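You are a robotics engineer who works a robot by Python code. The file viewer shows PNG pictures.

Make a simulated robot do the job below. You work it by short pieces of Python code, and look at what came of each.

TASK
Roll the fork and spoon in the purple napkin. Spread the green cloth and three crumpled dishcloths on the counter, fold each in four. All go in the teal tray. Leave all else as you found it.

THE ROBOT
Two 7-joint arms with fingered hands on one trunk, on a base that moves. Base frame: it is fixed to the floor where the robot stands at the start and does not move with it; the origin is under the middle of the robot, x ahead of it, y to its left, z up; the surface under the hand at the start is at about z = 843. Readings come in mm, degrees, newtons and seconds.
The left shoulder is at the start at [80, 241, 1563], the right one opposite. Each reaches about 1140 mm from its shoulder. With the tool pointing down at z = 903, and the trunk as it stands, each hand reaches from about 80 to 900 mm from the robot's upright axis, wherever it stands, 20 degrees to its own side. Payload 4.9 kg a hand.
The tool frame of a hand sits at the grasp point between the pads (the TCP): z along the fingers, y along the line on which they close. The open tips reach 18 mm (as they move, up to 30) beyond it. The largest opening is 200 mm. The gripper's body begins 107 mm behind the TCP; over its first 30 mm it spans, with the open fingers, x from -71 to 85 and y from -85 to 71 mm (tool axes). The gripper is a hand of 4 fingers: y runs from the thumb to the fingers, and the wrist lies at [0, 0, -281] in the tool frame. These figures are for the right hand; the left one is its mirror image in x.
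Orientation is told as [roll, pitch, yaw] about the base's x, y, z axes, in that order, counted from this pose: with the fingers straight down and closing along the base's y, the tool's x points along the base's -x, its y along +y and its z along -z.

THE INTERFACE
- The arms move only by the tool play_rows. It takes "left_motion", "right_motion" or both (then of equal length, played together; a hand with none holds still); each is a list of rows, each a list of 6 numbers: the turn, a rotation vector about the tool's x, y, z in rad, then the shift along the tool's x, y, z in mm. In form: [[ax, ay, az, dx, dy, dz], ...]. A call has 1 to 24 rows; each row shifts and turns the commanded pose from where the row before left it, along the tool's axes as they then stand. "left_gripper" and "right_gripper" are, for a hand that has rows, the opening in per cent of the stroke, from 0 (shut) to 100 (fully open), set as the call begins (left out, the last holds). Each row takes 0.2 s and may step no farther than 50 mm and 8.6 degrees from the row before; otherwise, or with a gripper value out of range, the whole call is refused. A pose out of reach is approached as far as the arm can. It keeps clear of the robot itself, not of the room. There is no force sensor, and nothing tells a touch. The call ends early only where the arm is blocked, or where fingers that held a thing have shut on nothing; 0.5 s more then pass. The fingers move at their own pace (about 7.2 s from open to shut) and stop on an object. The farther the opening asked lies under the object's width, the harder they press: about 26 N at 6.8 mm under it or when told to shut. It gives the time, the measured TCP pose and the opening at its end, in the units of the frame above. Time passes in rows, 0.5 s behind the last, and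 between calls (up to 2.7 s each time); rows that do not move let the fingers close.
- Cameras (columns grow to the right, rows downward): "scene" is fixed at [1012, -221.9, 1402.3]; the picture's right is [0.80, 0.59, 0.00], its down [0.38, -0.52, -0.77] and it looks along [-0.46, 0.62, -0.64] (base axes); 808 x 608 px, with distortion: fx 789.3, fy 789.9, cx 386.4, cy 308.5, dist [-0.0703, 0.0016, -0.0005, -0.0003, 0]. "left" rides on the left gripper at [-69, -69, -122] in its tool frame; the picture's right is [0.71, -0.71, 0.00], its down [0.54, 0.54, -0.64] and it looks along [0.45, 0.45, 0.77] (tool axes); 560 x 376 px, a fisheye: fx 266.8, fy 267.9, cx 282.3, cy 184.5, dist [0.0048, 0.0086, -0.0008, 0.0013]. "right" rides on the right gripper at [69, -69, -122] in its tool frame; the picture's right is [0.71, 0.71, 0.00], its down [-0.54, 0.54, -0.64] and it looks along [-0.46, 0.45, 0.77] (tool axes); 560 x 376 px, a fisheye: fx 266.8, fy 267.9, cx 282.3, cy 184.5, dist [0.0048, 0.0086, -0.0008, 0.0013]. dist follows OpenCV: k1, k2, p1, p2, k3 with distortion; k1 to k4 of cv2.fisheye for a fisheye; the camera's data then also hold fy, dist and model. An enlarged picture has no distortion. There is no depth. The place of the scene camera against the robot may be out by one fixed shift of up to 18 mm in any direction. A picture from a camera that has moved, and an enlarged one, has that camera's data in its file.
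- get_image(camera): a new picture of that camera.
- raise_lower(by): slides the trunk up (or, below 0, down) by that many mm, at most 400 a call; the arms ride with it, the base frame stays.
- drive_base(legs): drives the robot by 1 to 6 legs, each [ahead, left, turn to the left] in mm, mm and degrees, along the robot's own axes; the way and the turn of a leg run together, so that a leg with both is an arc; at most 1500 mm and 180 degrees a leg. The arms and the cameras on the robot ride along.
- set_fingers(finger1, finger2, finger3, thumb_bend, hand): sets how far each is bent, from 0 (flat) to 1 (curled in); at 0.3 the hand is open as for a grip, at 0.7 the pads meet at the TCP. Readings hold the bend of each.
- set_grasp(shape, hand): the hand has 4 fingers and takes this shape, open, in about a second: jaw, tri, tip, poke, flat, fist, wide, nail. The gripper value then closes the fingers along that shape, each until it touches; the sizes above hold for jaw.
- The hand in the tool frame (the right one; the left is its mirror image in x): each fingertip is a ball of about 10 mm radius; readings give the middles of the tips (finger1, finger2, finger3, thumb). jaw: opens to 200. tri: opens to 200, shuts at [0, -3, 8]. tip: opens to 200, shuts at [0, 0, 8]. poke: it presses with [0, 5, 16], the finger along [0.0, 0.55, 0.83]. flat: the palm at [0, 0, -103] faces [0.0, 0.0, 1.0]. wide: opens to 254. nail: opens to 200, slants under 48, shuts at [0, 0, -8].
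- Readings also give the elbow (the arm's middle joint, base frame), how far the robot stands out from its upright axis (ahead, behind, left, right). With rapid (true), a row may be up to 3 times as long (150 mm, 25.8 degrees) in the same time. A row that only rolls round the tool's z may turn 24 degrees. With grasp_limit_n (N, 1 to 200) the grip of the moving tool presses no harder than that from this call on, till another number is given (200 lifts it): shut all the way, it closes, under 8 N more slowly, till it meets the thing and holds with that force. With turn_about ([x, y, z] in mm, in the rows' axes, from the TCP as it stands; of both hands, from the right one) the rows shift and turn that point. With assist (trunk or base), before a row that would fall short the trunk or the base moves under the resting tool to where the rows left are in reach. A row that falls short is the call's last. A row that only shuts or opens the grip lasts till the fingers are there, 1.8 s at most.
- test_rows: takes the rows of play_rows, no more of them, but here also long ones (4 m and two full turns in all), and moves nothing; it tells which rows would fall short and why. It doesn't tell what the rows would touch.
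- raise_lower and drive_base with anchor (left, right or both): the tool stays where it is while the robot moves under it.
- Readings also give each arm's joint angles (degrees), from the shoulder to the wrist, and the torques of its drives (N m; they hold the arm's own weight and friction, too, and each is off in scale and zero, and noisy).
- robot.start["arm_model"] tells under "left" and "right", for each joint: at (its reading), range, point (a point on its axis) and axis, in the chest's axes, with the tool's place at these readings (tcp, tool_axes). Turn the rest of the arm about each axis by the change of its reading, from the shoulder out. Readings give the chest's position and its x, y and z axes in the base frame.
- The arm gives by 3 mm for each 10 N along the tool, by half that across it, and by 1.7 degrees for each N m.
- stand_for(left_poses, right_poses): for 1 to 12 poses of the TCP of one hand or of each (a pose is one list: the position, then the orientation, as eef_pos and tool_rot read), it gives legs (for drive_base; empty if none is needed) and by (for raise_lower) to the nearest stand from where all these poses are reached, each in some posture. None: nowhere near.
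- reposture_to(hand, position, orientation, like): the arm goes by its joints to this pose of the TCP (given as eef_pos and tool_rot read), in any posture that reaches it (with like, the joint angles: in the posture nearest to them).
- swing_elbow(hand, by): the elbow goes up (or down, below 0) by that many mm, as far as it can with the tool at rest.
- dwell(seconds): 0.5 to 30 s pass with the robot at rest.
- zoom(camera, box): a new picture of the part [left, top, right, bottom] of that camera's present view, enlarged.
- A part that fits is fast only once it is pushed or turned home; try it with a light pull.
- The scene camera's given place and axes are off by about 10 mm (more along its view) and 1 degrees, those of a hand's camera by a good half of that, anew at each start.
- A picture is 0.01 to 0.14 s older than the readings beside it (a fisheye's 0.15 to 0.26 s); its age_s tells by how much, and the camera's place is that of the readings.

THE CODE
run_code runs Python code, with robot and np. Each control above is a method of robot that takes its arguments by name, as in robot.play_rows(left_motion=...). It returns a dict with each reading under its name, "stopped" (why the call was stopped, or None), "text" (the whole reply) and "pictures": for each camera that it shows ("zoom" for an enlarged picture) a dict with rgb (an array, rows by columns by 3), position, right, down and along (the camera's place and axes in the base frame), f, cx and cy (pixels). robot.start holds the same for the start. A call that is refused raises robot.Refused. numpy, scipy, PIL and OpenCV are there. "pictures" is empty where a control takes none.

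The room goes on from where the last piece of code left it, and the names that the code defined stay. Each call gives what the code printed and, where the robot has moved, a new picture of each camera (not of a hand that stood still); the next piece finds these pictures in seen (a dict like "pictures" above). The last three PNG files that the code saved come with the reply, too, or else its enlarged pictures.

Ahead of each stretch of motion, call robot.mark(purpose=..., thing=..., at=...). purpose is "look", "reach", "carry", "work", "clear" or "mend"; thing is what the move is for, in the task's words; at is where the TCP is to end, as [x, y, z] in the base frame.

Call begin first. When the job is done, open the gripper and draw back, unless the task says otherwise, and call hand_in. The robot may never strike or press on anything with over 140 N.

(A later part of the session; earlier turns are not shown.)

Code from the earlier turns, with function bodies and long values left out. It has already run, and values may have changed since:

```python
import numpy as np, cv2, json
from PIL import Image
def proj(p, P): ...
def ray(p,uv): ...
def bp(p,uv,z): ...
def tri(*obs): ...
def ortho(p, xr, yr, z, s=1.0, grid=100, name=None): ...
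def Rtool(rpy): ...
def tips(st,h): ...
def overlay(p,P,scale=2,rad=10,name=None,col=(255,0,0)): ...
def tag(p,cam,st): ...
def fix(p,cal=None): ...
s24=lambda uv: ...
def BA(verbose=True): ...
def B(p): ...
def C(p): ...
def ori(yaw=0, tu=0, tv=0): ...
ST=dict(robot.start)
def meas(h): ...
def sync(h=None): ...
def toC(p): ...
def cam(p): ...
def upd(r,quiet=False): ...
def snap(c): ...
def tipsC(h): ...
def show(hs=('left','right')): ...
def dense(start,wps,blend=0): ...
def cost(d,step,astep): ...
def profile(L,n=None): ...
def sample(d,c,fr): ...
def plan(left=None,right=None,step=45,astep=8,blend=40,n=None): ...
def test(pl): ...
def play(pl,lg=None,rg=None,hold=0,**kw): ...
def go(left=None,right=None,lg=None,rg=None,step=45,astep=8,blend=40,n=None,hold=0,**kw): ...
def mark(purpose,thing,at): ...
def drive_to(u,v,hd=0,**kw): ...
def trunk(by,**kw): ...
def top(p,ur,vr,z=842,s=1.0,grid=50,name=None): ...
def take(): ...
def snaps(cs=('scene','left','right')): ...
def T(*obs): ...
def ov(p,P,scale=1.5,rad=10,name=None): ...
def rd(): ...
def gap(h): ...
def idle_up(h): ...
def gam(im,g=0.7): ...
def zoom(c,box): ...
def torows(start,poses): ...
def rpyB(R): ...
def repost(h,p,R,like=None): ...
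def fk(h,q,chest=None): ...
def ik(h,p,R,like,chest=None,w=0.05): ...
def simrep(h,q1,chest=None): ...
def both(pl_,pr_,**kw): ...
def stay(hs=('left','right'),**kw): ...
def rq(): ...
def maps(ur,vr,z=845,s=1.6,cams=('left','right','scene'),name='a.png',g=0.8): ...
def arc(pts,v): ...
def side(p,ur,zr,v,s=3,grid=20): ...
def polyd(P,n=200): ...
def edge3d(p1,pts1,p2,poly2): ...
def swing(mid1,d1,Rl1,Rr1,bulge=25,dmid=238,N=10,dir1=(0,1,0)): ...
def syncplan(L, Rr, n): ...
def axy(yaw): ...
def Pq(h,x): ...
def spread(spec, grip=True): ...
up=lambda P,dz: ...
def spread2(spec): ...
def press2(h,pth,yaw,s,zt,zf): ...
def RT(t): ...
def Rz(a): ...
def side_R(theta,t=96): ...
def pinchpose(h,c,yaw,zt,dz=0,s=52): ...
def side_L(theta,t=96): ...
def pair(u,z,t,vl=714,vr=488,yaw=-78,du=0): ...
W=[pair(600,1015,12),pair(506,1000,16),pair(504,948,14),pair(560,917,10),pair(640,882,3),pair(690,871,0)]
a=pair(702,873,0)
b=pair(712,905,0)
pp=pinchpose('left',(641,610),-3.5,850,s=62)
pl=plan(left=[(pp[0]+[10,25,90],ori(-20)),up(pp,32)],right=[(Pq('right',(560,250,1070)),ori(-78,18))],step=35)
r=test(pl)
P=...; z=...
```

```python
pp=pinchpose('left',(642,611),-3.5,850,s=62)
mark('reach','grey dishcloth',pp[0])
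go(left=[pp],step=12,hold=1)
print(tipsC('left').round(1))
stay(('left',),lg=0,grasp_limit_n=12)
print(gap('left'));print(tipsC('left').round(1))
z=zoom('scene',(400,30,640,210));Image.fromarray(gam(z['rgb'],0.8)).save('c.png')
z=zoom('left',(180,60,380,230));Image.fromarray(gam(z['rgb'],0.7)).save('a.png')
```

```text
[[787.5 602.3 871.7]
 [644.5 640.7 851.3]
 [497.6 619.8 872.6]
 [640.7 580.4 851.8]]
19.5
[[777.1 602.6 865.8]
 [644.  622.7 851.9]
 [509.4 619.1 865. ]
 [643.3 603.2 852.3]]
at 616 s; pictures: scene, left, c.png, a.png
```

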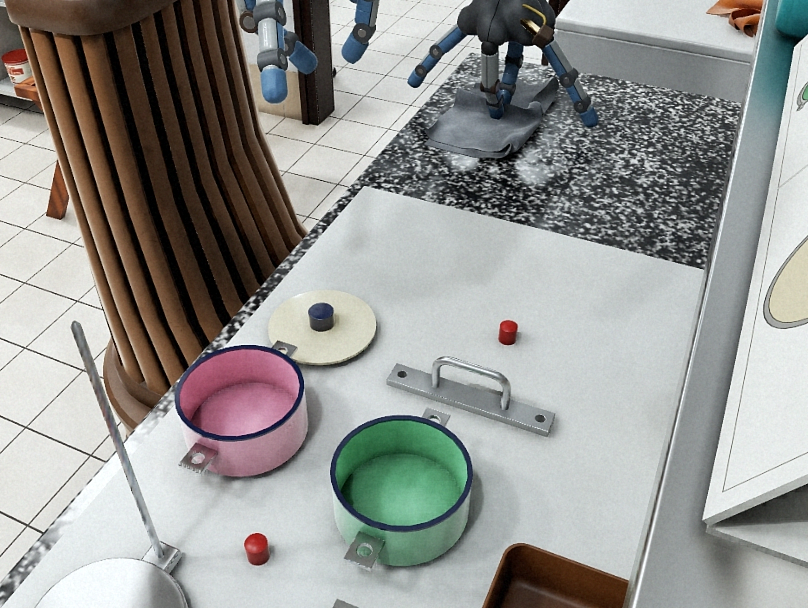

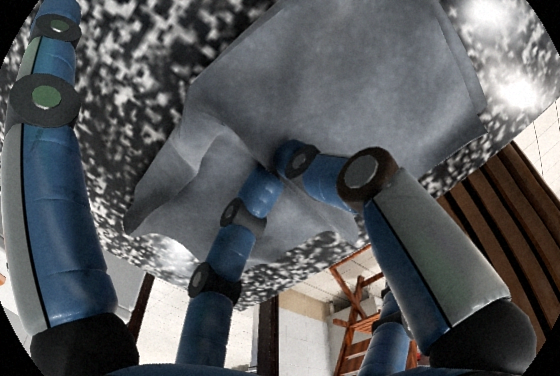

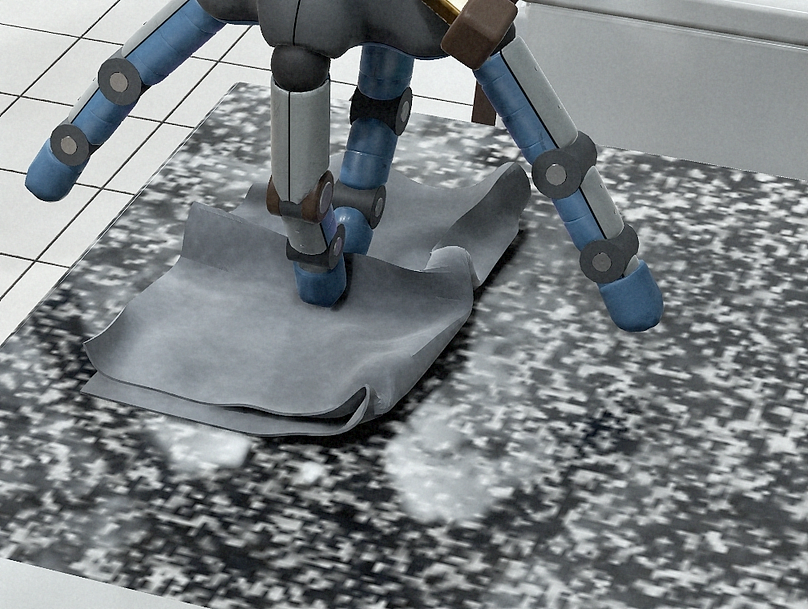

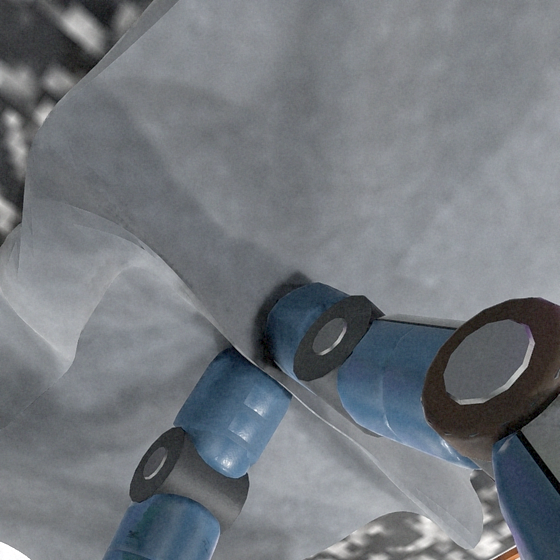

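```python
mark('work','grey dishcloth',(642,611,1000))
go(left=[(Pq('left',(642,611,905)),ori(-3.5))],step=18)
print(gap('left'))
z=zoom('scene',(400,0,640,180));Image.fromarray(gam(z['rgb'],0.8)).save('c.png')
```

```text
18.8
at 617 s; pictures: scene, left, c.png
```

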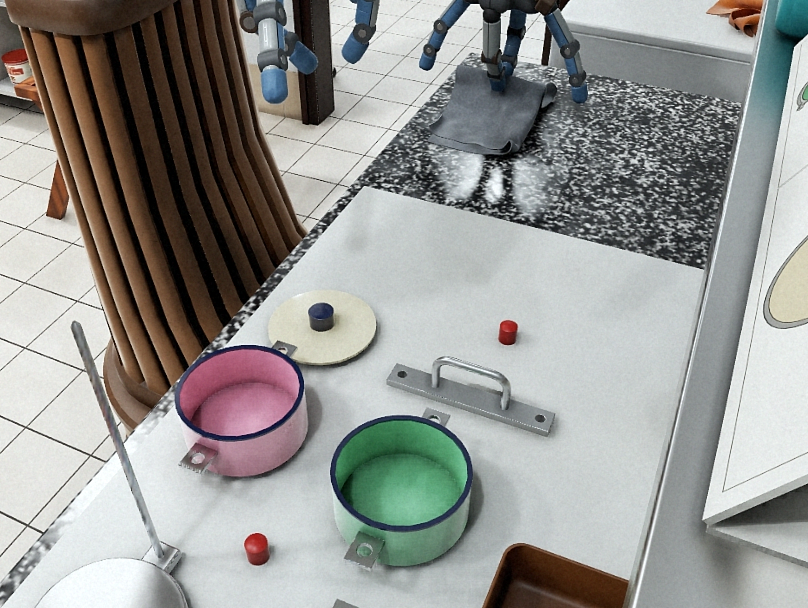

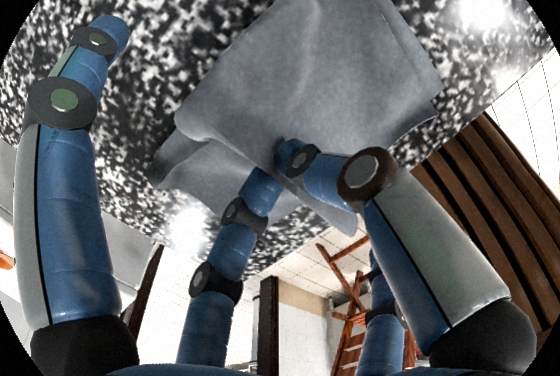

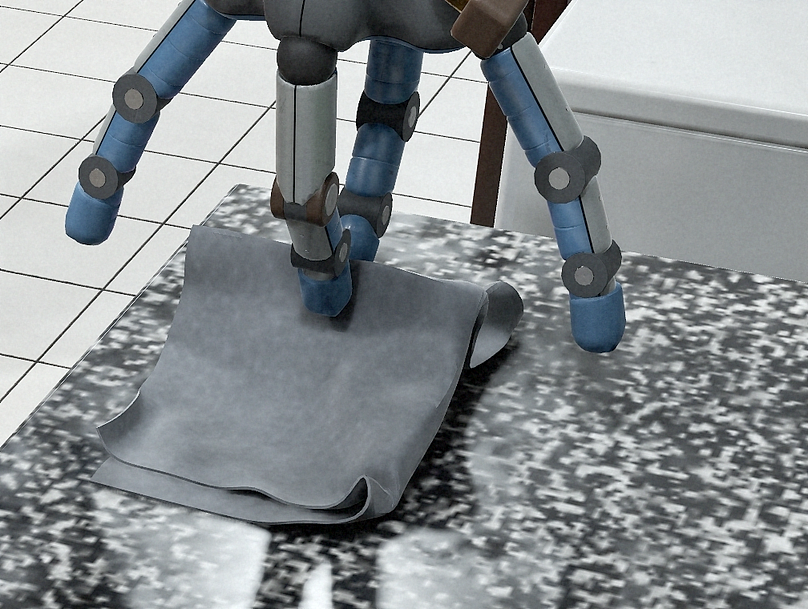

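```python
pl=plan(left=[(Pq('left',(642,611,985)),ori(-3.5)),(Pq('left',(610,611,1008)),ori(-45,6)),(Pq('left',(560,611,1005)),ori(-90,12))],step=22,astep=7,blend=20)
r=test(pl)
play(pl,hold=1)
print(gap('left'))
P=snaps()
Image.fromarray(np.hstack([gam(P['left']['rgb'],0.8),gam(P['right']['rgb'],0.8)])).save('b.png')
z=zoom('scene',(330,0,570,180));Image.fromarray(gam(z['rgb'],0.8)).save('c.png')
```

```text
every row is in reach
left fingertips at the last pose, as now bent (base frame): [[440.0, 605.0, 999.0], [427.0, 721.0, 998.0], [390.0, 831.0, 999.0], [408.0, 717.0, 994.0]]
20.6
at 622 s; pictures: scene, left, b.png, c.png
```

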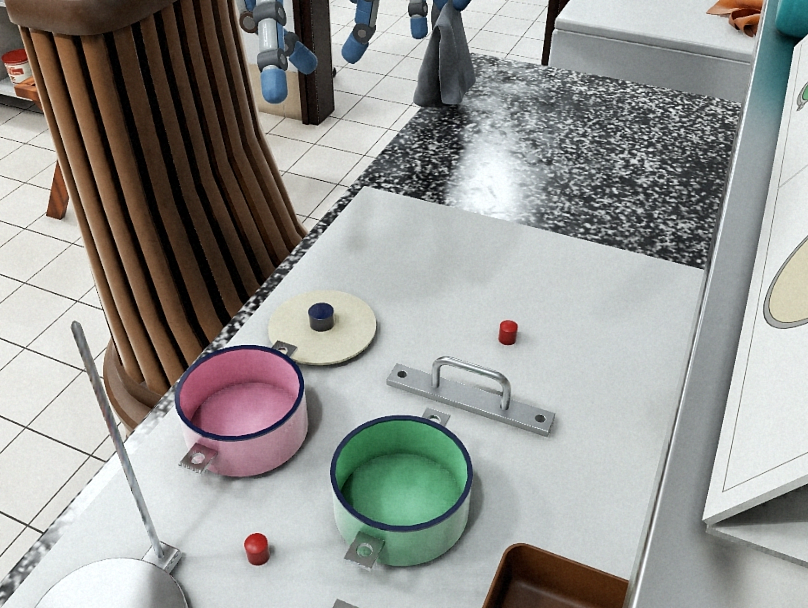

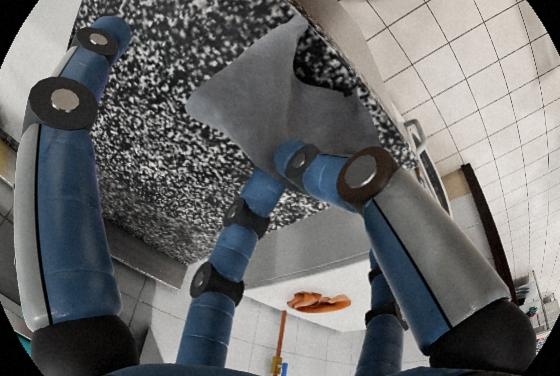

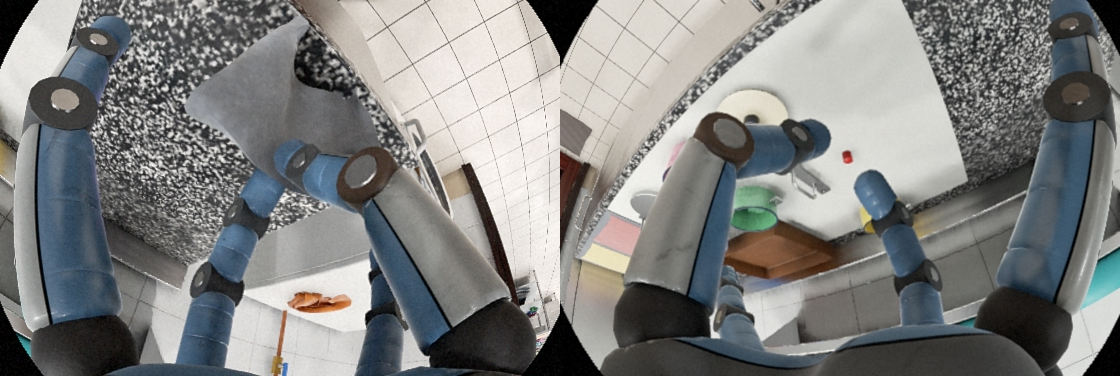

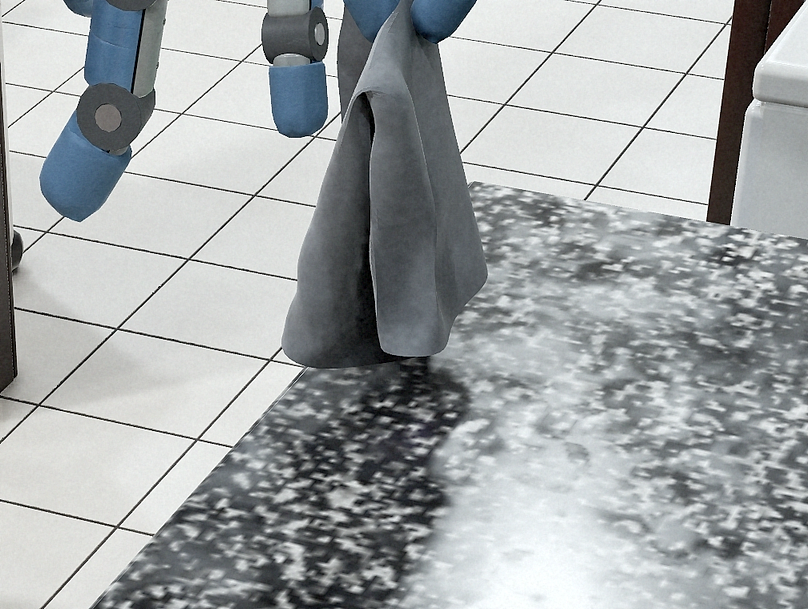

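```python
W=[(Pq('left',(u,611,z)),ori(-90,t)) for u,z,t in[(496,995,16),(494,945,14),(560,912,10),(640,884,3),(705,876,0)]]
pl=plan(left=W,step=22,blend=25)
r=test(pl)
if 'short' not in r['text']:
    mark('work','grey dishcloth',W[-1][0])
    play(pl,hold=1)
    print(gap('left'))
    P=maps((520,780),(480,740),z=850,s=2,cams=('left','scene'))
    z=zoom('scene',(400,30,640,210));Image.fromarray(gam(z['rgb'],0.8)).save('c.png')
```

```text
every row is in reach
left fingertips at the last pose, as now bent (base frame): [[581.0, 636.0, 870.0], [567.0, 754.0, 867.0], [531.0, 862.0, 870.0], [548.0, 747.0, 867.0]]
19.4
at 627 s; pictures: scene, left, a.png, c.png
```

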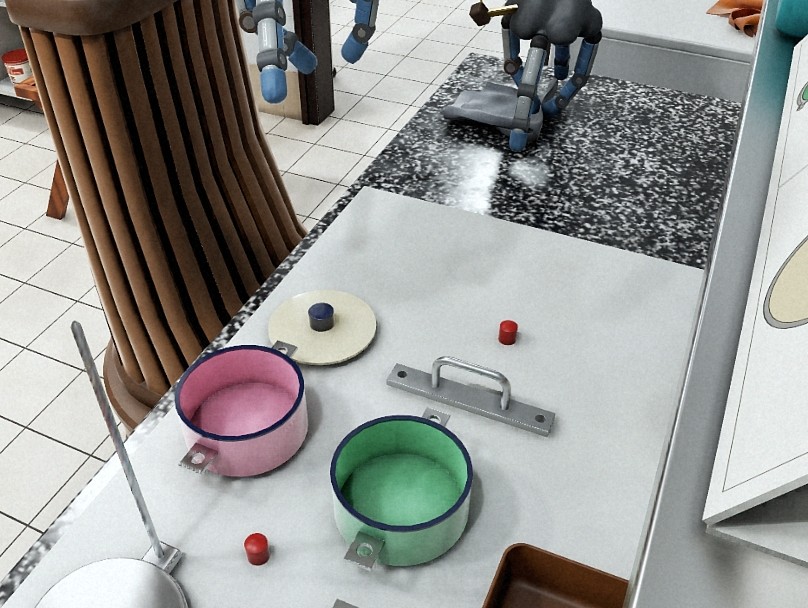

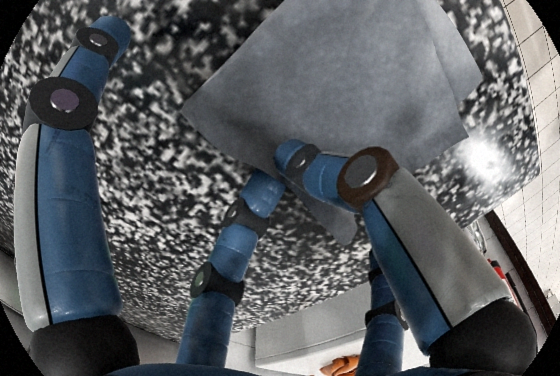

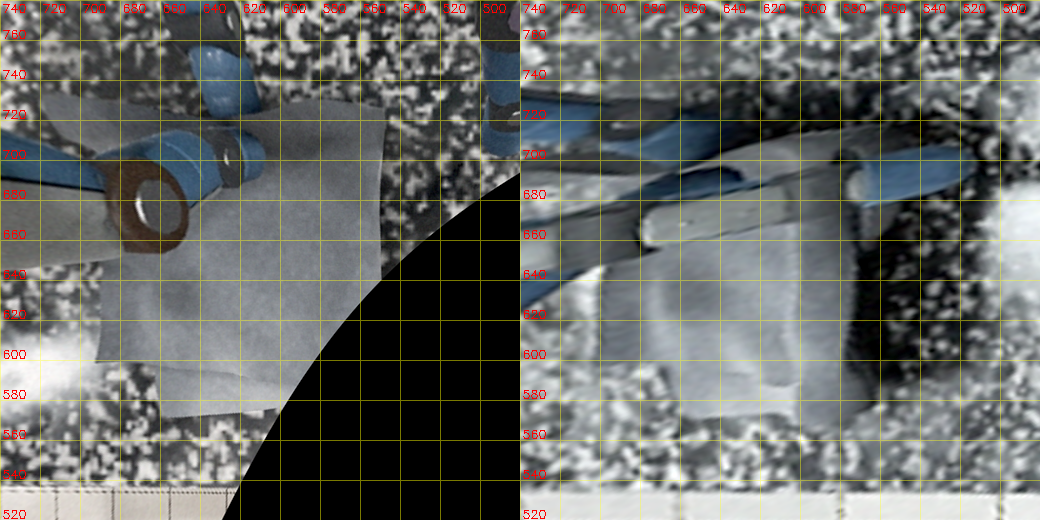

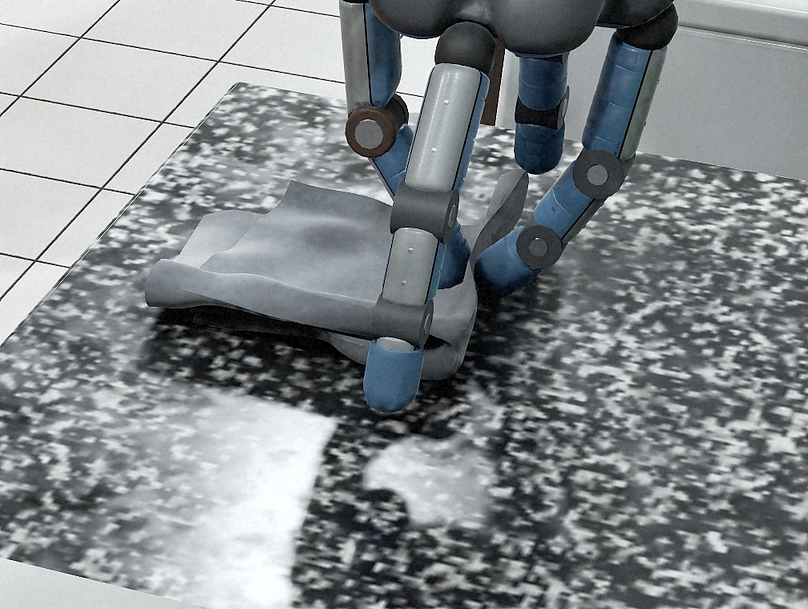

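```python
mark('clear','grey dishcloth',(690,611,960))
go(left=[(Pq('left',(717,611,877)),ori(-90))],lg=14,step=5)
go(left=[(Pq('left',(724,611,915)),ori(-90)),(Pq('left',(665,615,960)),ori(-90))],lg=23,step=25,blend=15)
P=maps((520,780),(480,740),z=850,s=2,cams=('left','scene'))
z=zoom('scene',(430,50,590,170));Image.fromarray(gam(z['rgb'],0.55)).save('c.png')
```

```text
at 630 s; pictures: scene, left, a.png, c.png
```

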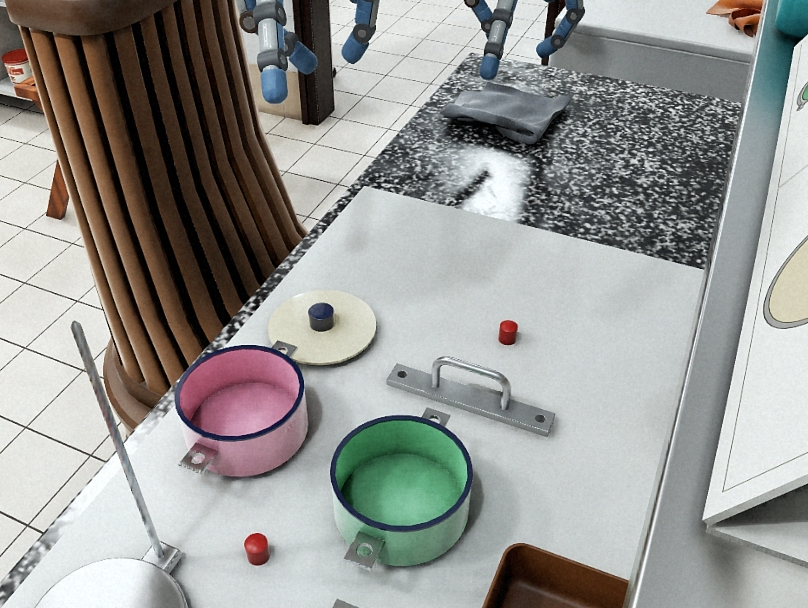

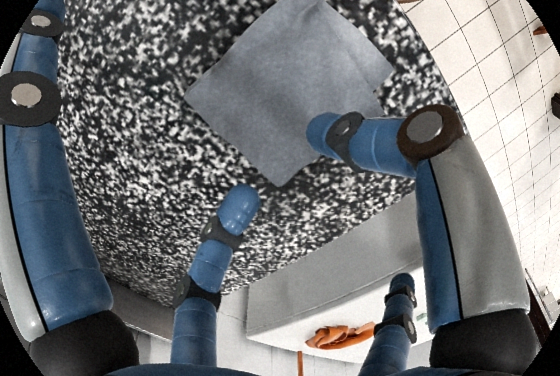

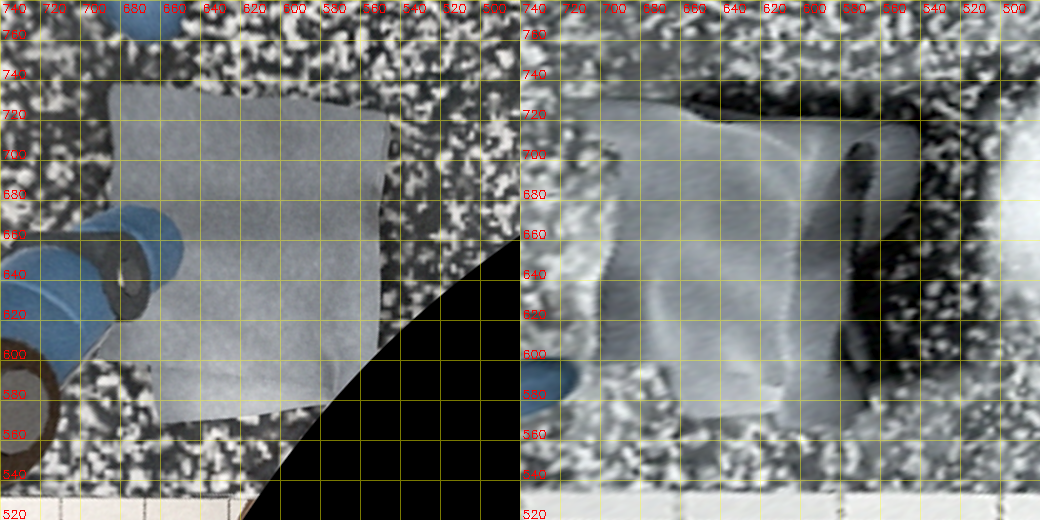

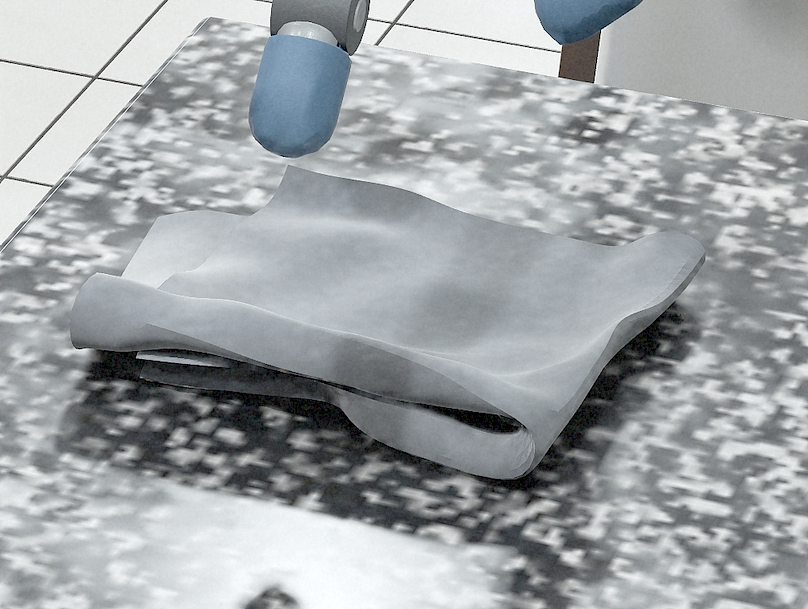

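```python
pp=pinchpose('left',(660,620),-92,853,s=66)
mark('reach','grey dishcloth',pp[0])
go(left=[up(pp,30),pp],step=20,blend=10,hold=1)
print(tipsC('left').round(1))
stay(('left',),lg=0,grasp_limit_n=14)
print(gap('left'));print(tipsC('left').round(1))
z=zoom('scene',(430,50,590,170));Image.fromarray(gam(z['rgb'],0.55)).save('c.png')
z=zoom('left',(140,20,420,250));Image.fromarray(gam(z['rgb'],0.7)).save('a.png')
```

```text
[[654.5 474.4 874.4]
 [692.6 619.6 853.6]
 [665.2 766.5 875.3]
 [627.3 621.7 854.1]]
21.5
[[655.8 486.2 867.1]
 [672.8 619.  853.1]
 [665.  753.7 867. ]
 [651.4 620.4 853.2]]
at 635 s; pictures: scene, left, c.png, a.png
```

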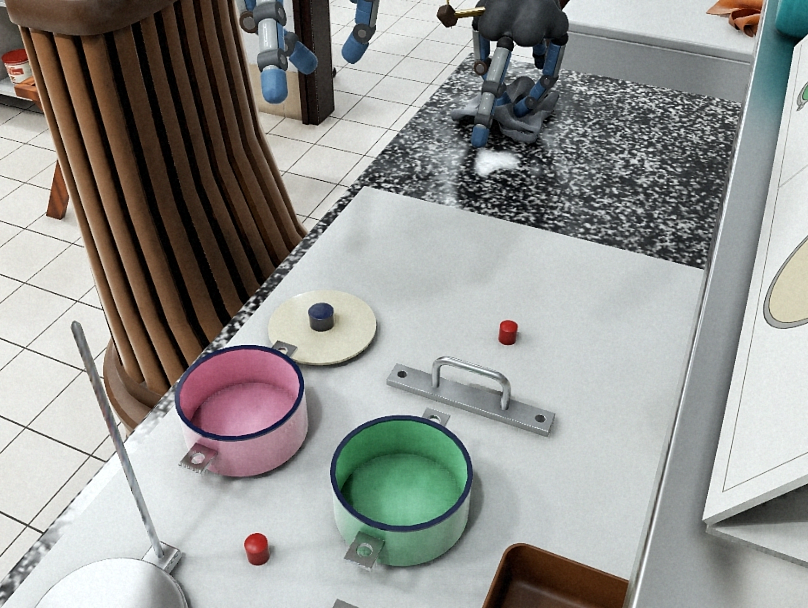

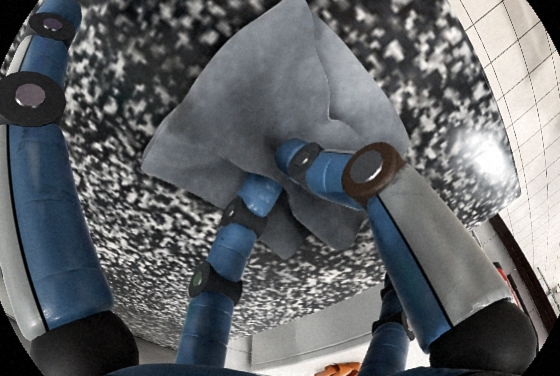

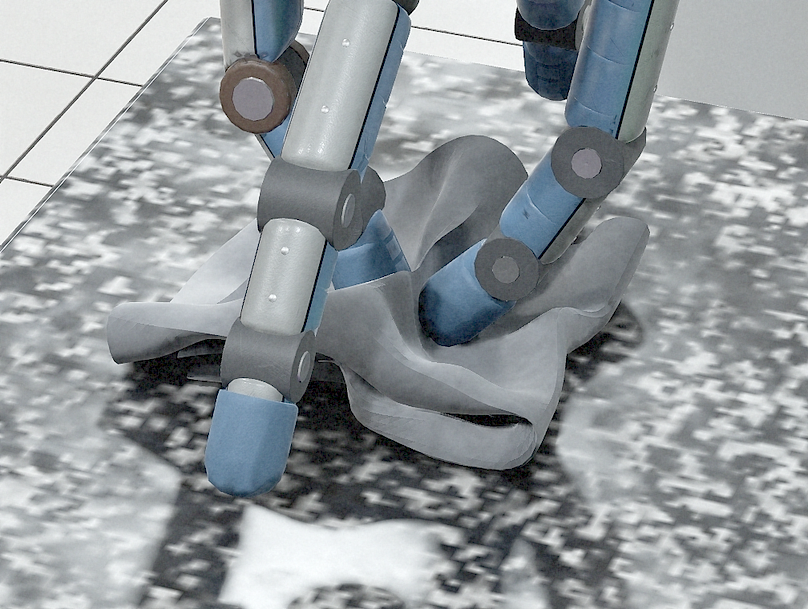

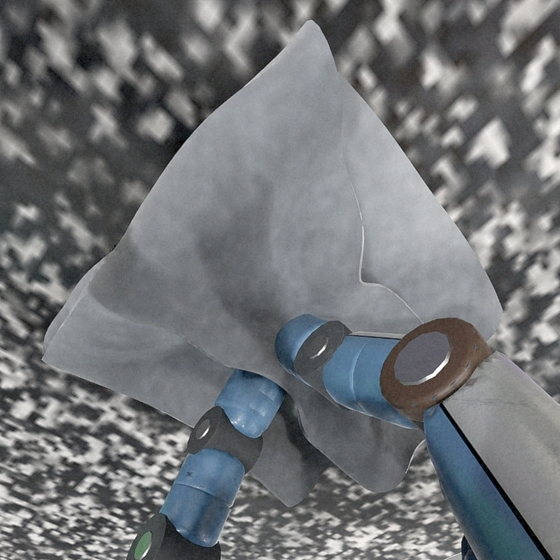

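```python
mark('carry','grey dishcloth',(1060,612,1232))
go(left=[(Pq('left',(660,620,915)),ori(-92))],step=18)
print(gap('left'))
z=zoom('scene',(430,30,590,150));Image.fromarray(gam(z['rgb'],0.55)).save('c.png')
```

```text
20.8
at 636 s; pictures: scene, left, c.png
```

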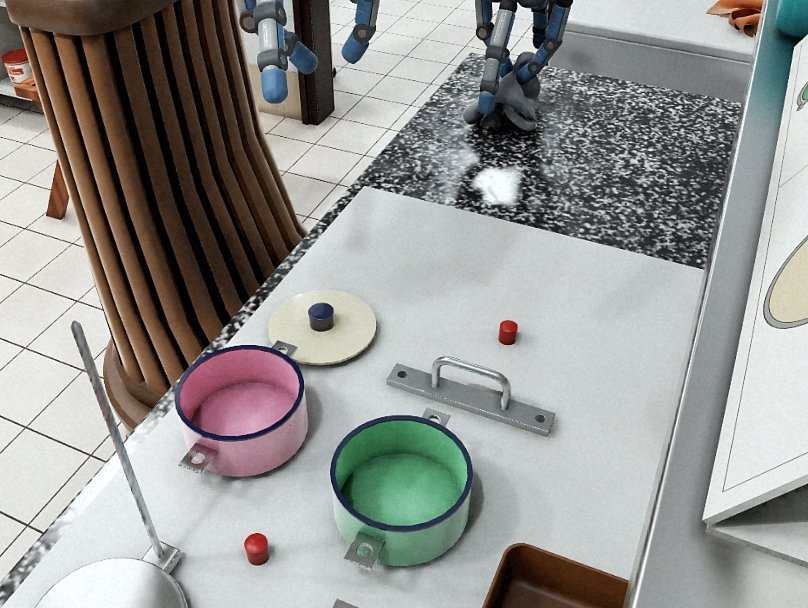

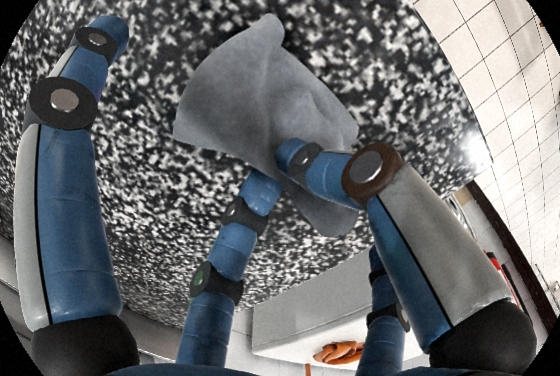

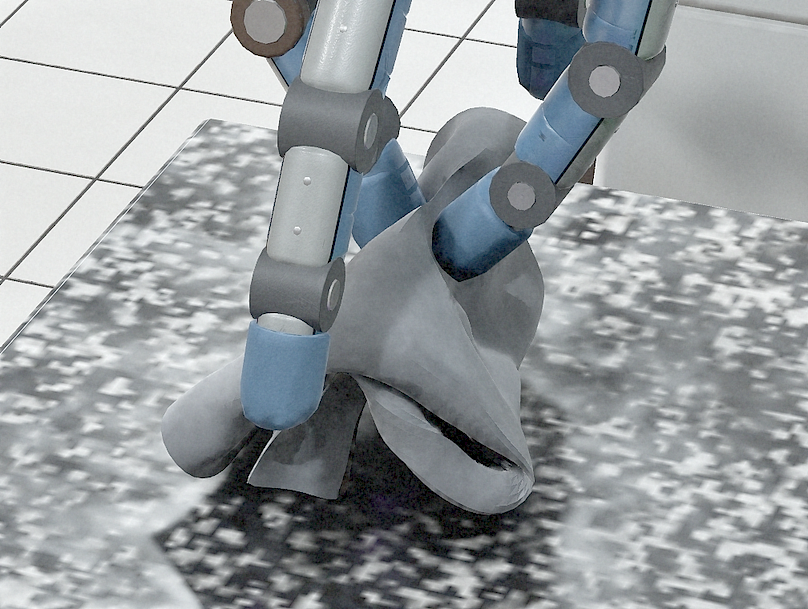

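```python
W=[(Pq('left',(690,618,1080)),ori(-92,8)),(Pq('left',(800,614,1340)),ori(-92,24)),(Pq('left',(940,612,1380)),ori(-92,18)),(Pq('left',(1048,612,1345)),ori(-92,5))]
W2=W+[(Pq('left',(1044,612,1270)),ori(-92,2)),(Pq('left',(1072,612,1232)),ori(-92,2))]
r=test(plan(left=W2,step=40,blend=70))
if 'short' not in r['text']:
    idle_up('left');print(gap('left'))
    pl=plan(left=W,step=36,blend=80)
    play(pl,hold=1)
    show(('left',));print(gap('left'));print(tipsC('left').round(1))
    P=snaps(('left',))
    Image.fromarray(gam(top(P['left'],(900,1200),(300,820),1198,2,grid=20),0.8)).save('a.png')
    Image.fromarray(gam(P['left']['rgb'],0.8)).resize((1120,752)).save('b.png')
```

```text
every row is in reach
left fingertips at the last pose, as now bent (base frame): [[935.0, 715.0, 1226.0], [926.0, 831.0, 1222.0], [893.0, 942.0, 1226.0], [905.0, 827.0, 1223.0]]
20.8
left tcp [1047.9  611.2 1345.4] err [-2.1 -1.5  0. ] 0.4 w 127.0 fingers q [-38.1, 67.4, 58.3, 65.1, -53.5, -100.9, -16.9] elbow [ 619.  541. 1536.]
t 644.6 base [186. 534.] -0.5 chest z 1687.8
20.8
[[1041.7  471.7 1354.1]
 [1060.6  611.5 1335.7]
 [1051.5  749.1 1356.2]
 [1039.7  611.8 1335. ]]
at 645 s; pictures: scene, left, a.png, b.png
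```

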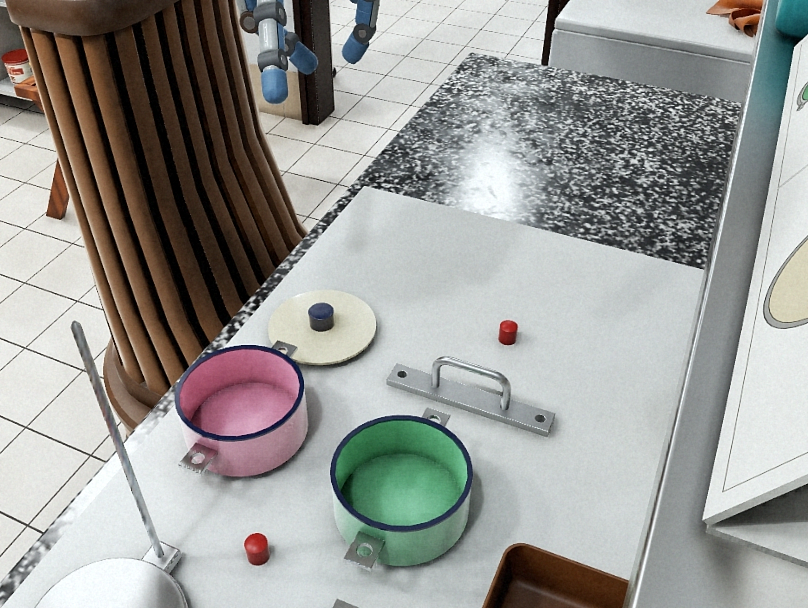

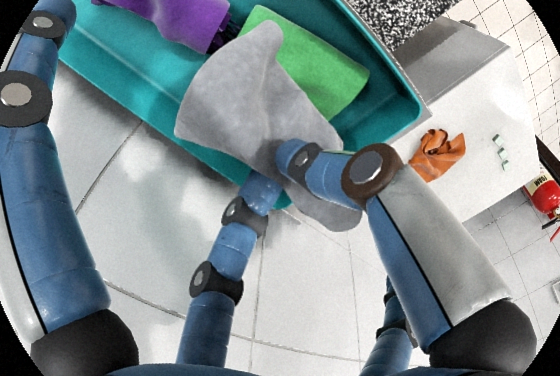

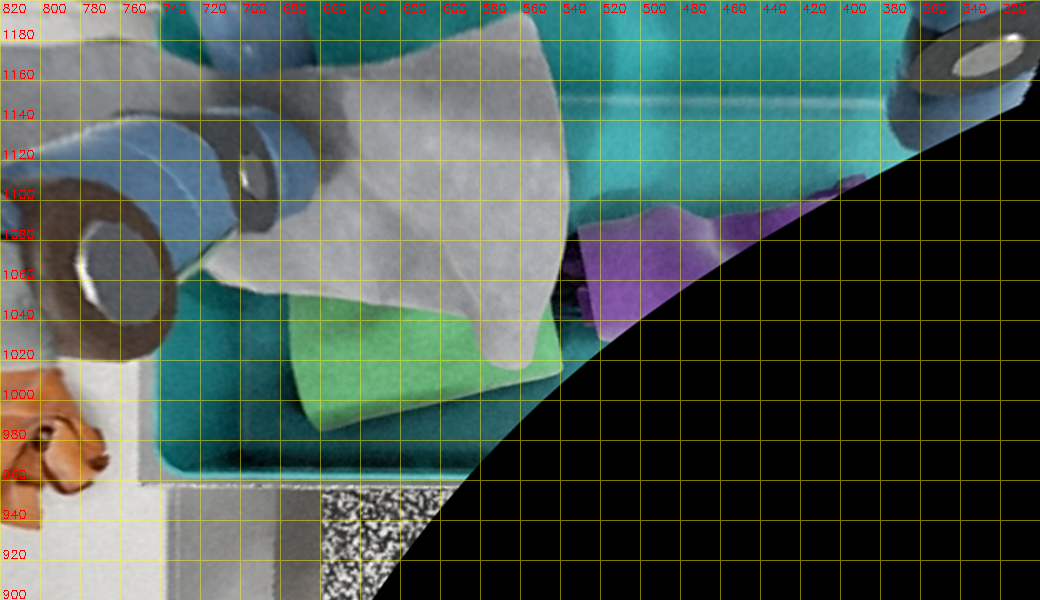

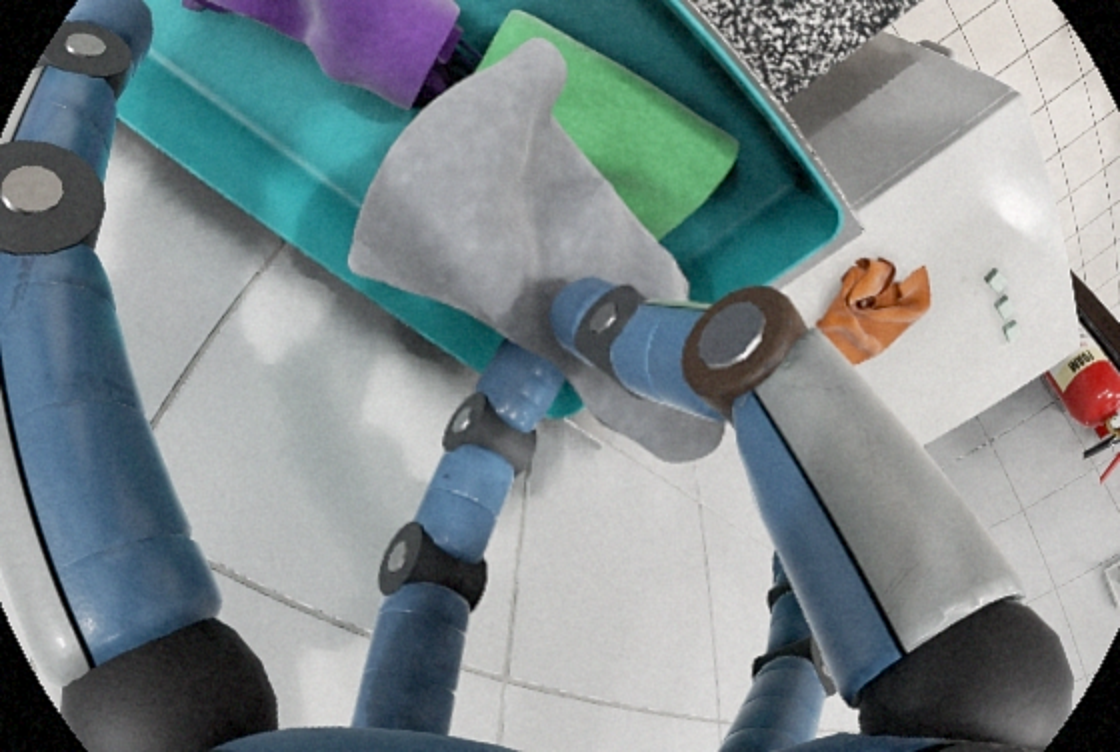

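```python
W=[(Pq('left',(1034,612,1285)),ori(-90,2)),(Pq('left',(1046,612,1255)),ori(-88,2)),(Pq('left',(1076,612,1229)),ori(-86,1))]
pl=plan(left=W,step=14,blend=15)
r=test(pl)
if 'short' not in r['text']:
    play(pl,hold=1)
    show(('left',));print(gap('left'));print(tipsC('left').round(1))
    P=snaps(('left',))
    Image.fromarray(gam(P['left']['rgb'],0.8)).resize((1120,752)).save('b.png')
```

```text
every row is in reach
left fingertips at the last pose, as now bent (base frame): [[957.0, 696.0, 1239.0], [929.0, 833.0, 1220.0], [878.0, 963.0, 1239.0], [909.0, 827.0, 1220.0]]
left tcp [1075.5  611.9 1229.3] err [-2.5 -0.8 -0.1] 0.2 w 127.0 fingers q [-29.1, 66.9, 60.2, 42.4, -52.7, -89.7, -2.8] elbow [ 649.  601. 1531.]
t 648.6 base [186. 534.] -0.5 chest z 1687.4
20.8
[[1084.2  472.7 1239.3]
 [1087.4  613.4 1218.7]
 [1065.8  749.7 1239. ]
 [1066.6  611.5 1219.5]]
at 649 s; pictures: scene, left, b.png
```

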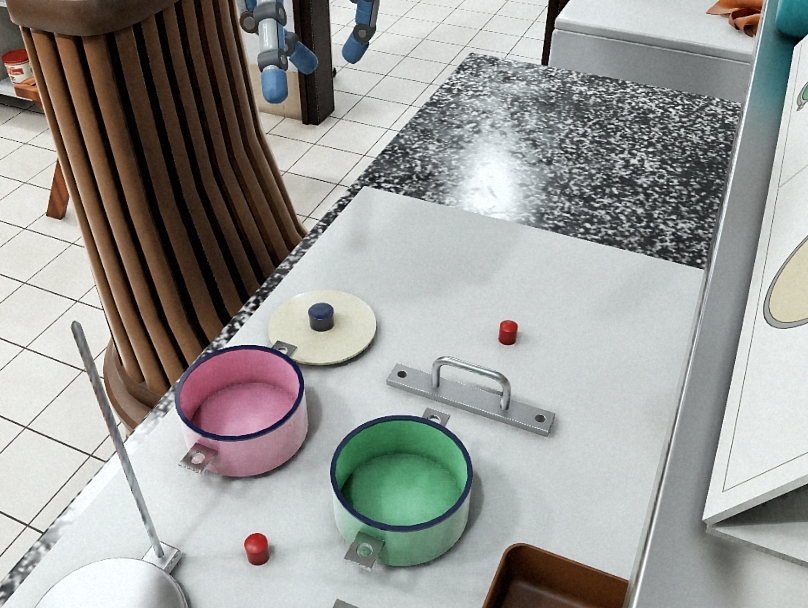

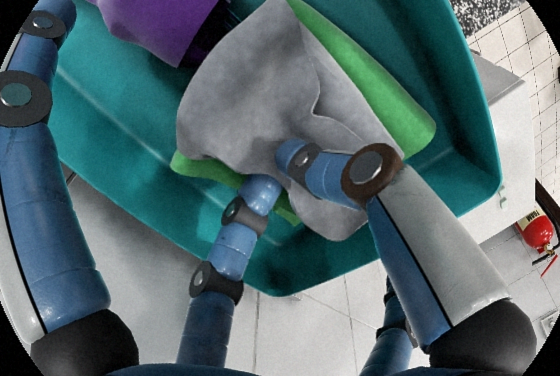

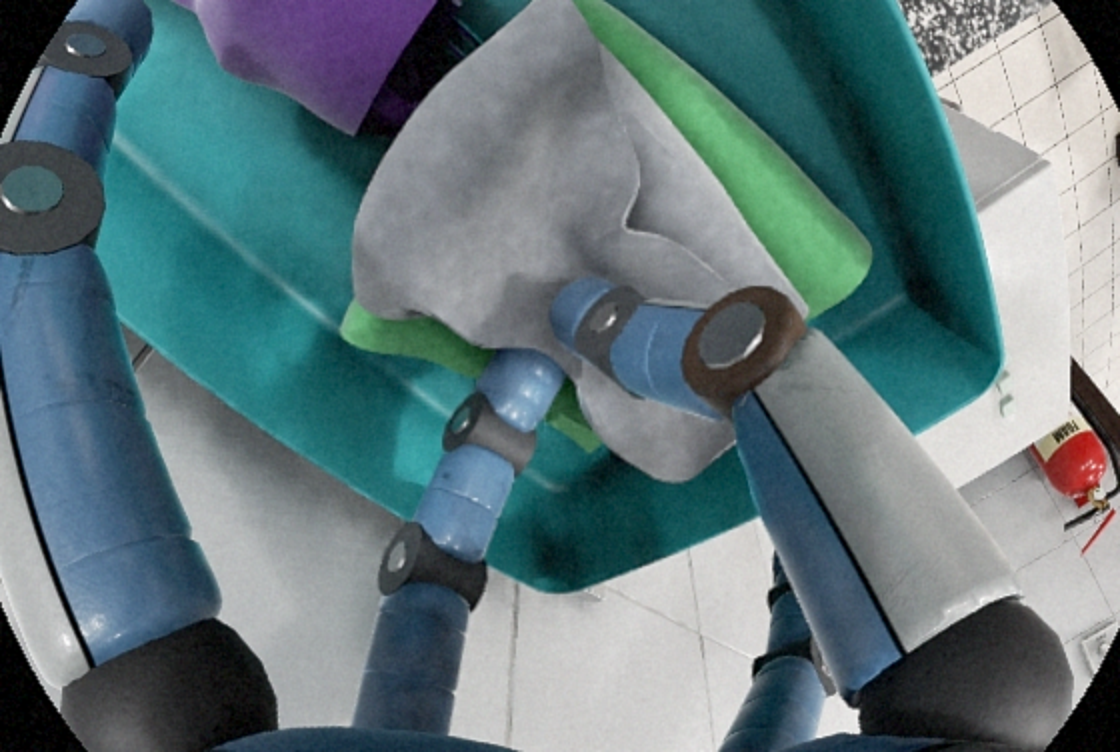

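```python
p=snap('left')
Image.fromarray(gam(top(p,(950,1180),(500,740),1203,3.2,grid=20),0.8)).save('a.png')
z=zoom('left',(160,100,340,260));Image.fromarray(gam(z['rgb'],0.7)).save('b.png')
print(cam(p)['position'].round())
print(ST['left_fingers'] if 'left_fingers' in ST else [k for k in ST if 'left' in k])
```

```text
[1013.  544. 1342.]
['left_eef_pos', 'left_tool_rot', 'left_width', 'left_shape', 'left_bend', 'left_fingertips', 'left_joint angles', 'left_joint torques', 'left_elbow', 'trunk travel left (down, up)', "left joints allow a turn about the tool's z of"]
at 649 s; pictures: a.png, b.png
```

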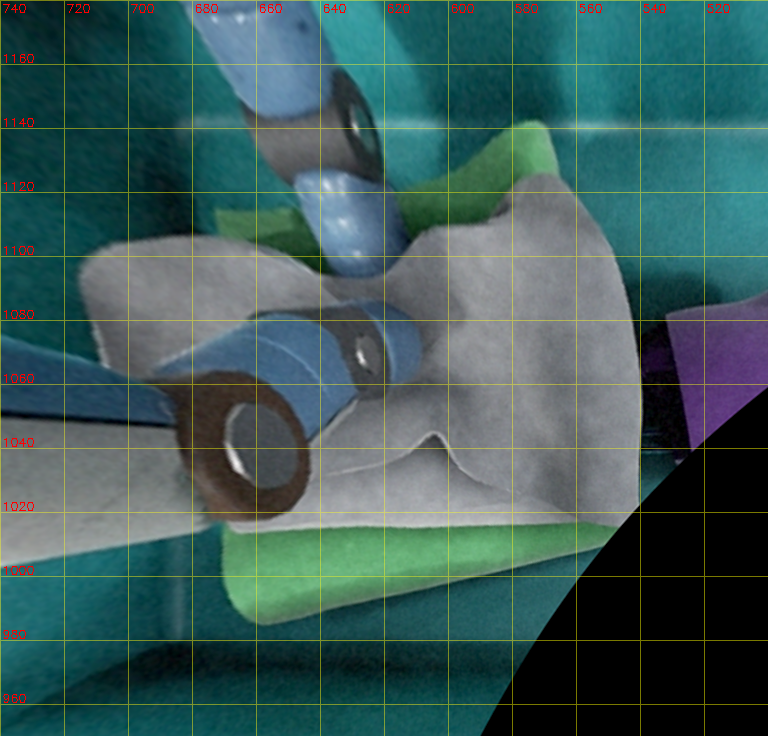

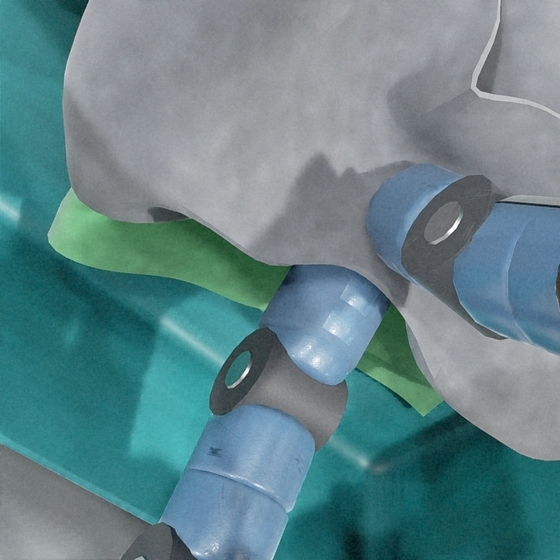

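```python
mark('mend','grey dishcloth',(1046,612,1234))
go(left=[(Pq('left',(1062,612,1238)),ori(-86,3)),(Pq('left',(1044,612,1234)),ori(-86,3))],step=8,blend=8,hold=1)
p=snap('left')
Image.fromarray(gam(top(p,(950,1180),(500,740),1203,3.2,grid=20),0.8)).save('a.png')
Image.fromarray(gam(p['rgb'],0.8)).resize((1120,752)).save('b.png');print(gap('left'))
```

```text
20.8
at 650 s; pictures: scene, left, a.png, b.png
```

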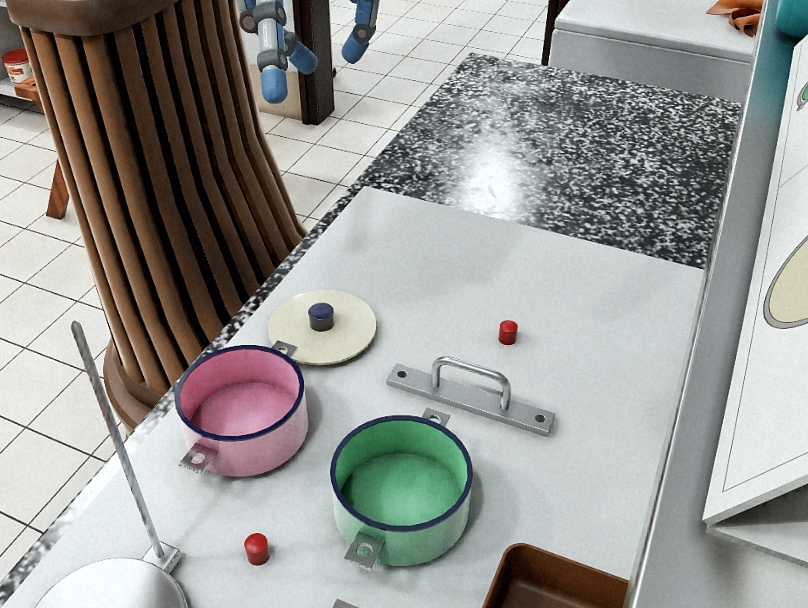

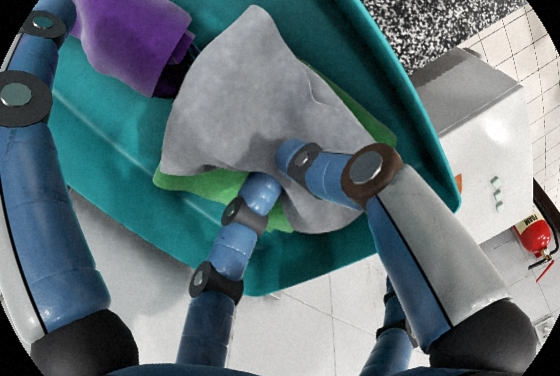

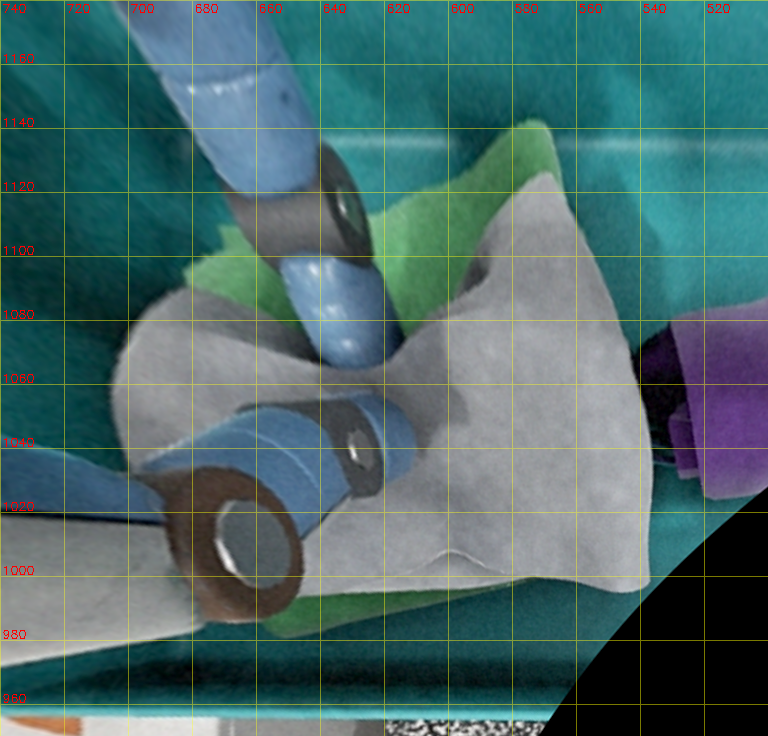

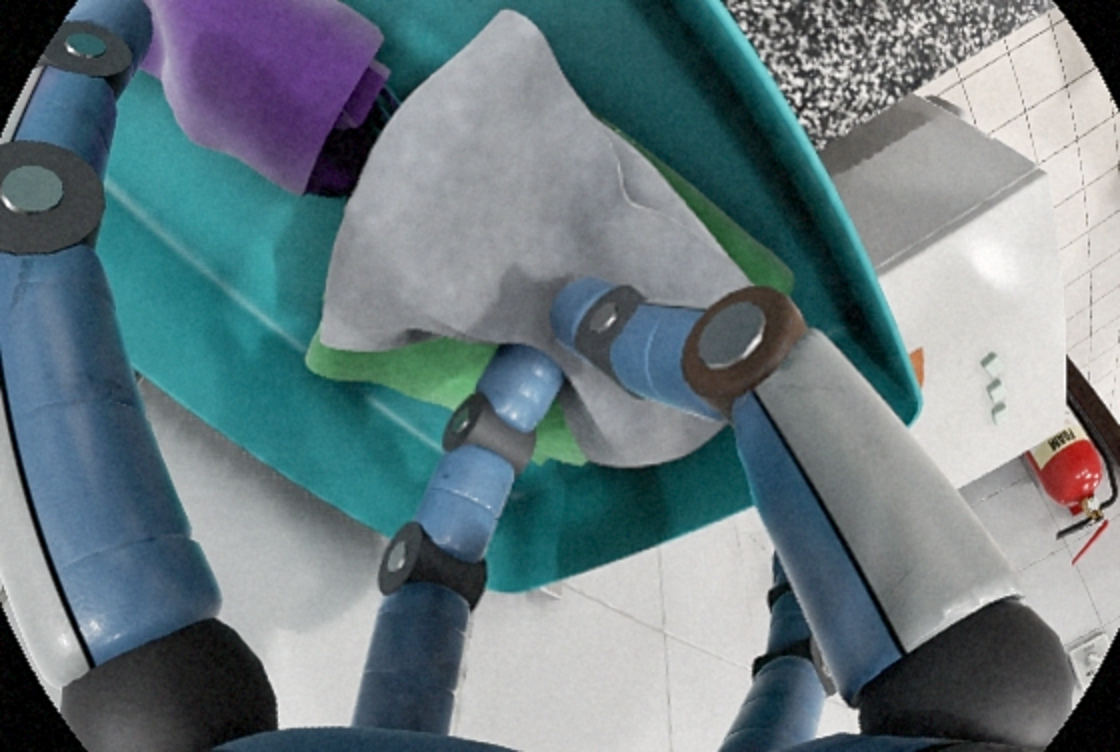

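```python
W=[(Pq('left',(1046,612,1345)),ori(-88,5)),(Pq('left',(940,612,1380)),ori(-90,18)),(Pq('left',(800,612,1340)),ori(-90,24)),(Pq('left',(720,612,1080)),ori(-90,8)),(Pq('left',(715,612,945)),ori(-90,0))]
pl=plan(left=W,step=36,blend=70)
r=test(pl)
if 'short' not in r['text']:
    mark('mend','grey dishcloth',W[-1][0])
    play(pl,hold=1)
    print(gap('left'))
    z=zoom('scene',(460,10,620,130));Image.fromarray(gam(z['rgb'],0.55)).save('c.png')
```

```text
every row is in reach
left fingertips at the last pose, as now bent (base frame): [[595.0, 616.0, 955.0], [577.0, 755.0, 935.0], [535.0, 888.0, 955.0], [557.0, 750.0, 936.0]]
20.8
at 656 s; pictures: scene, left, c.png
```

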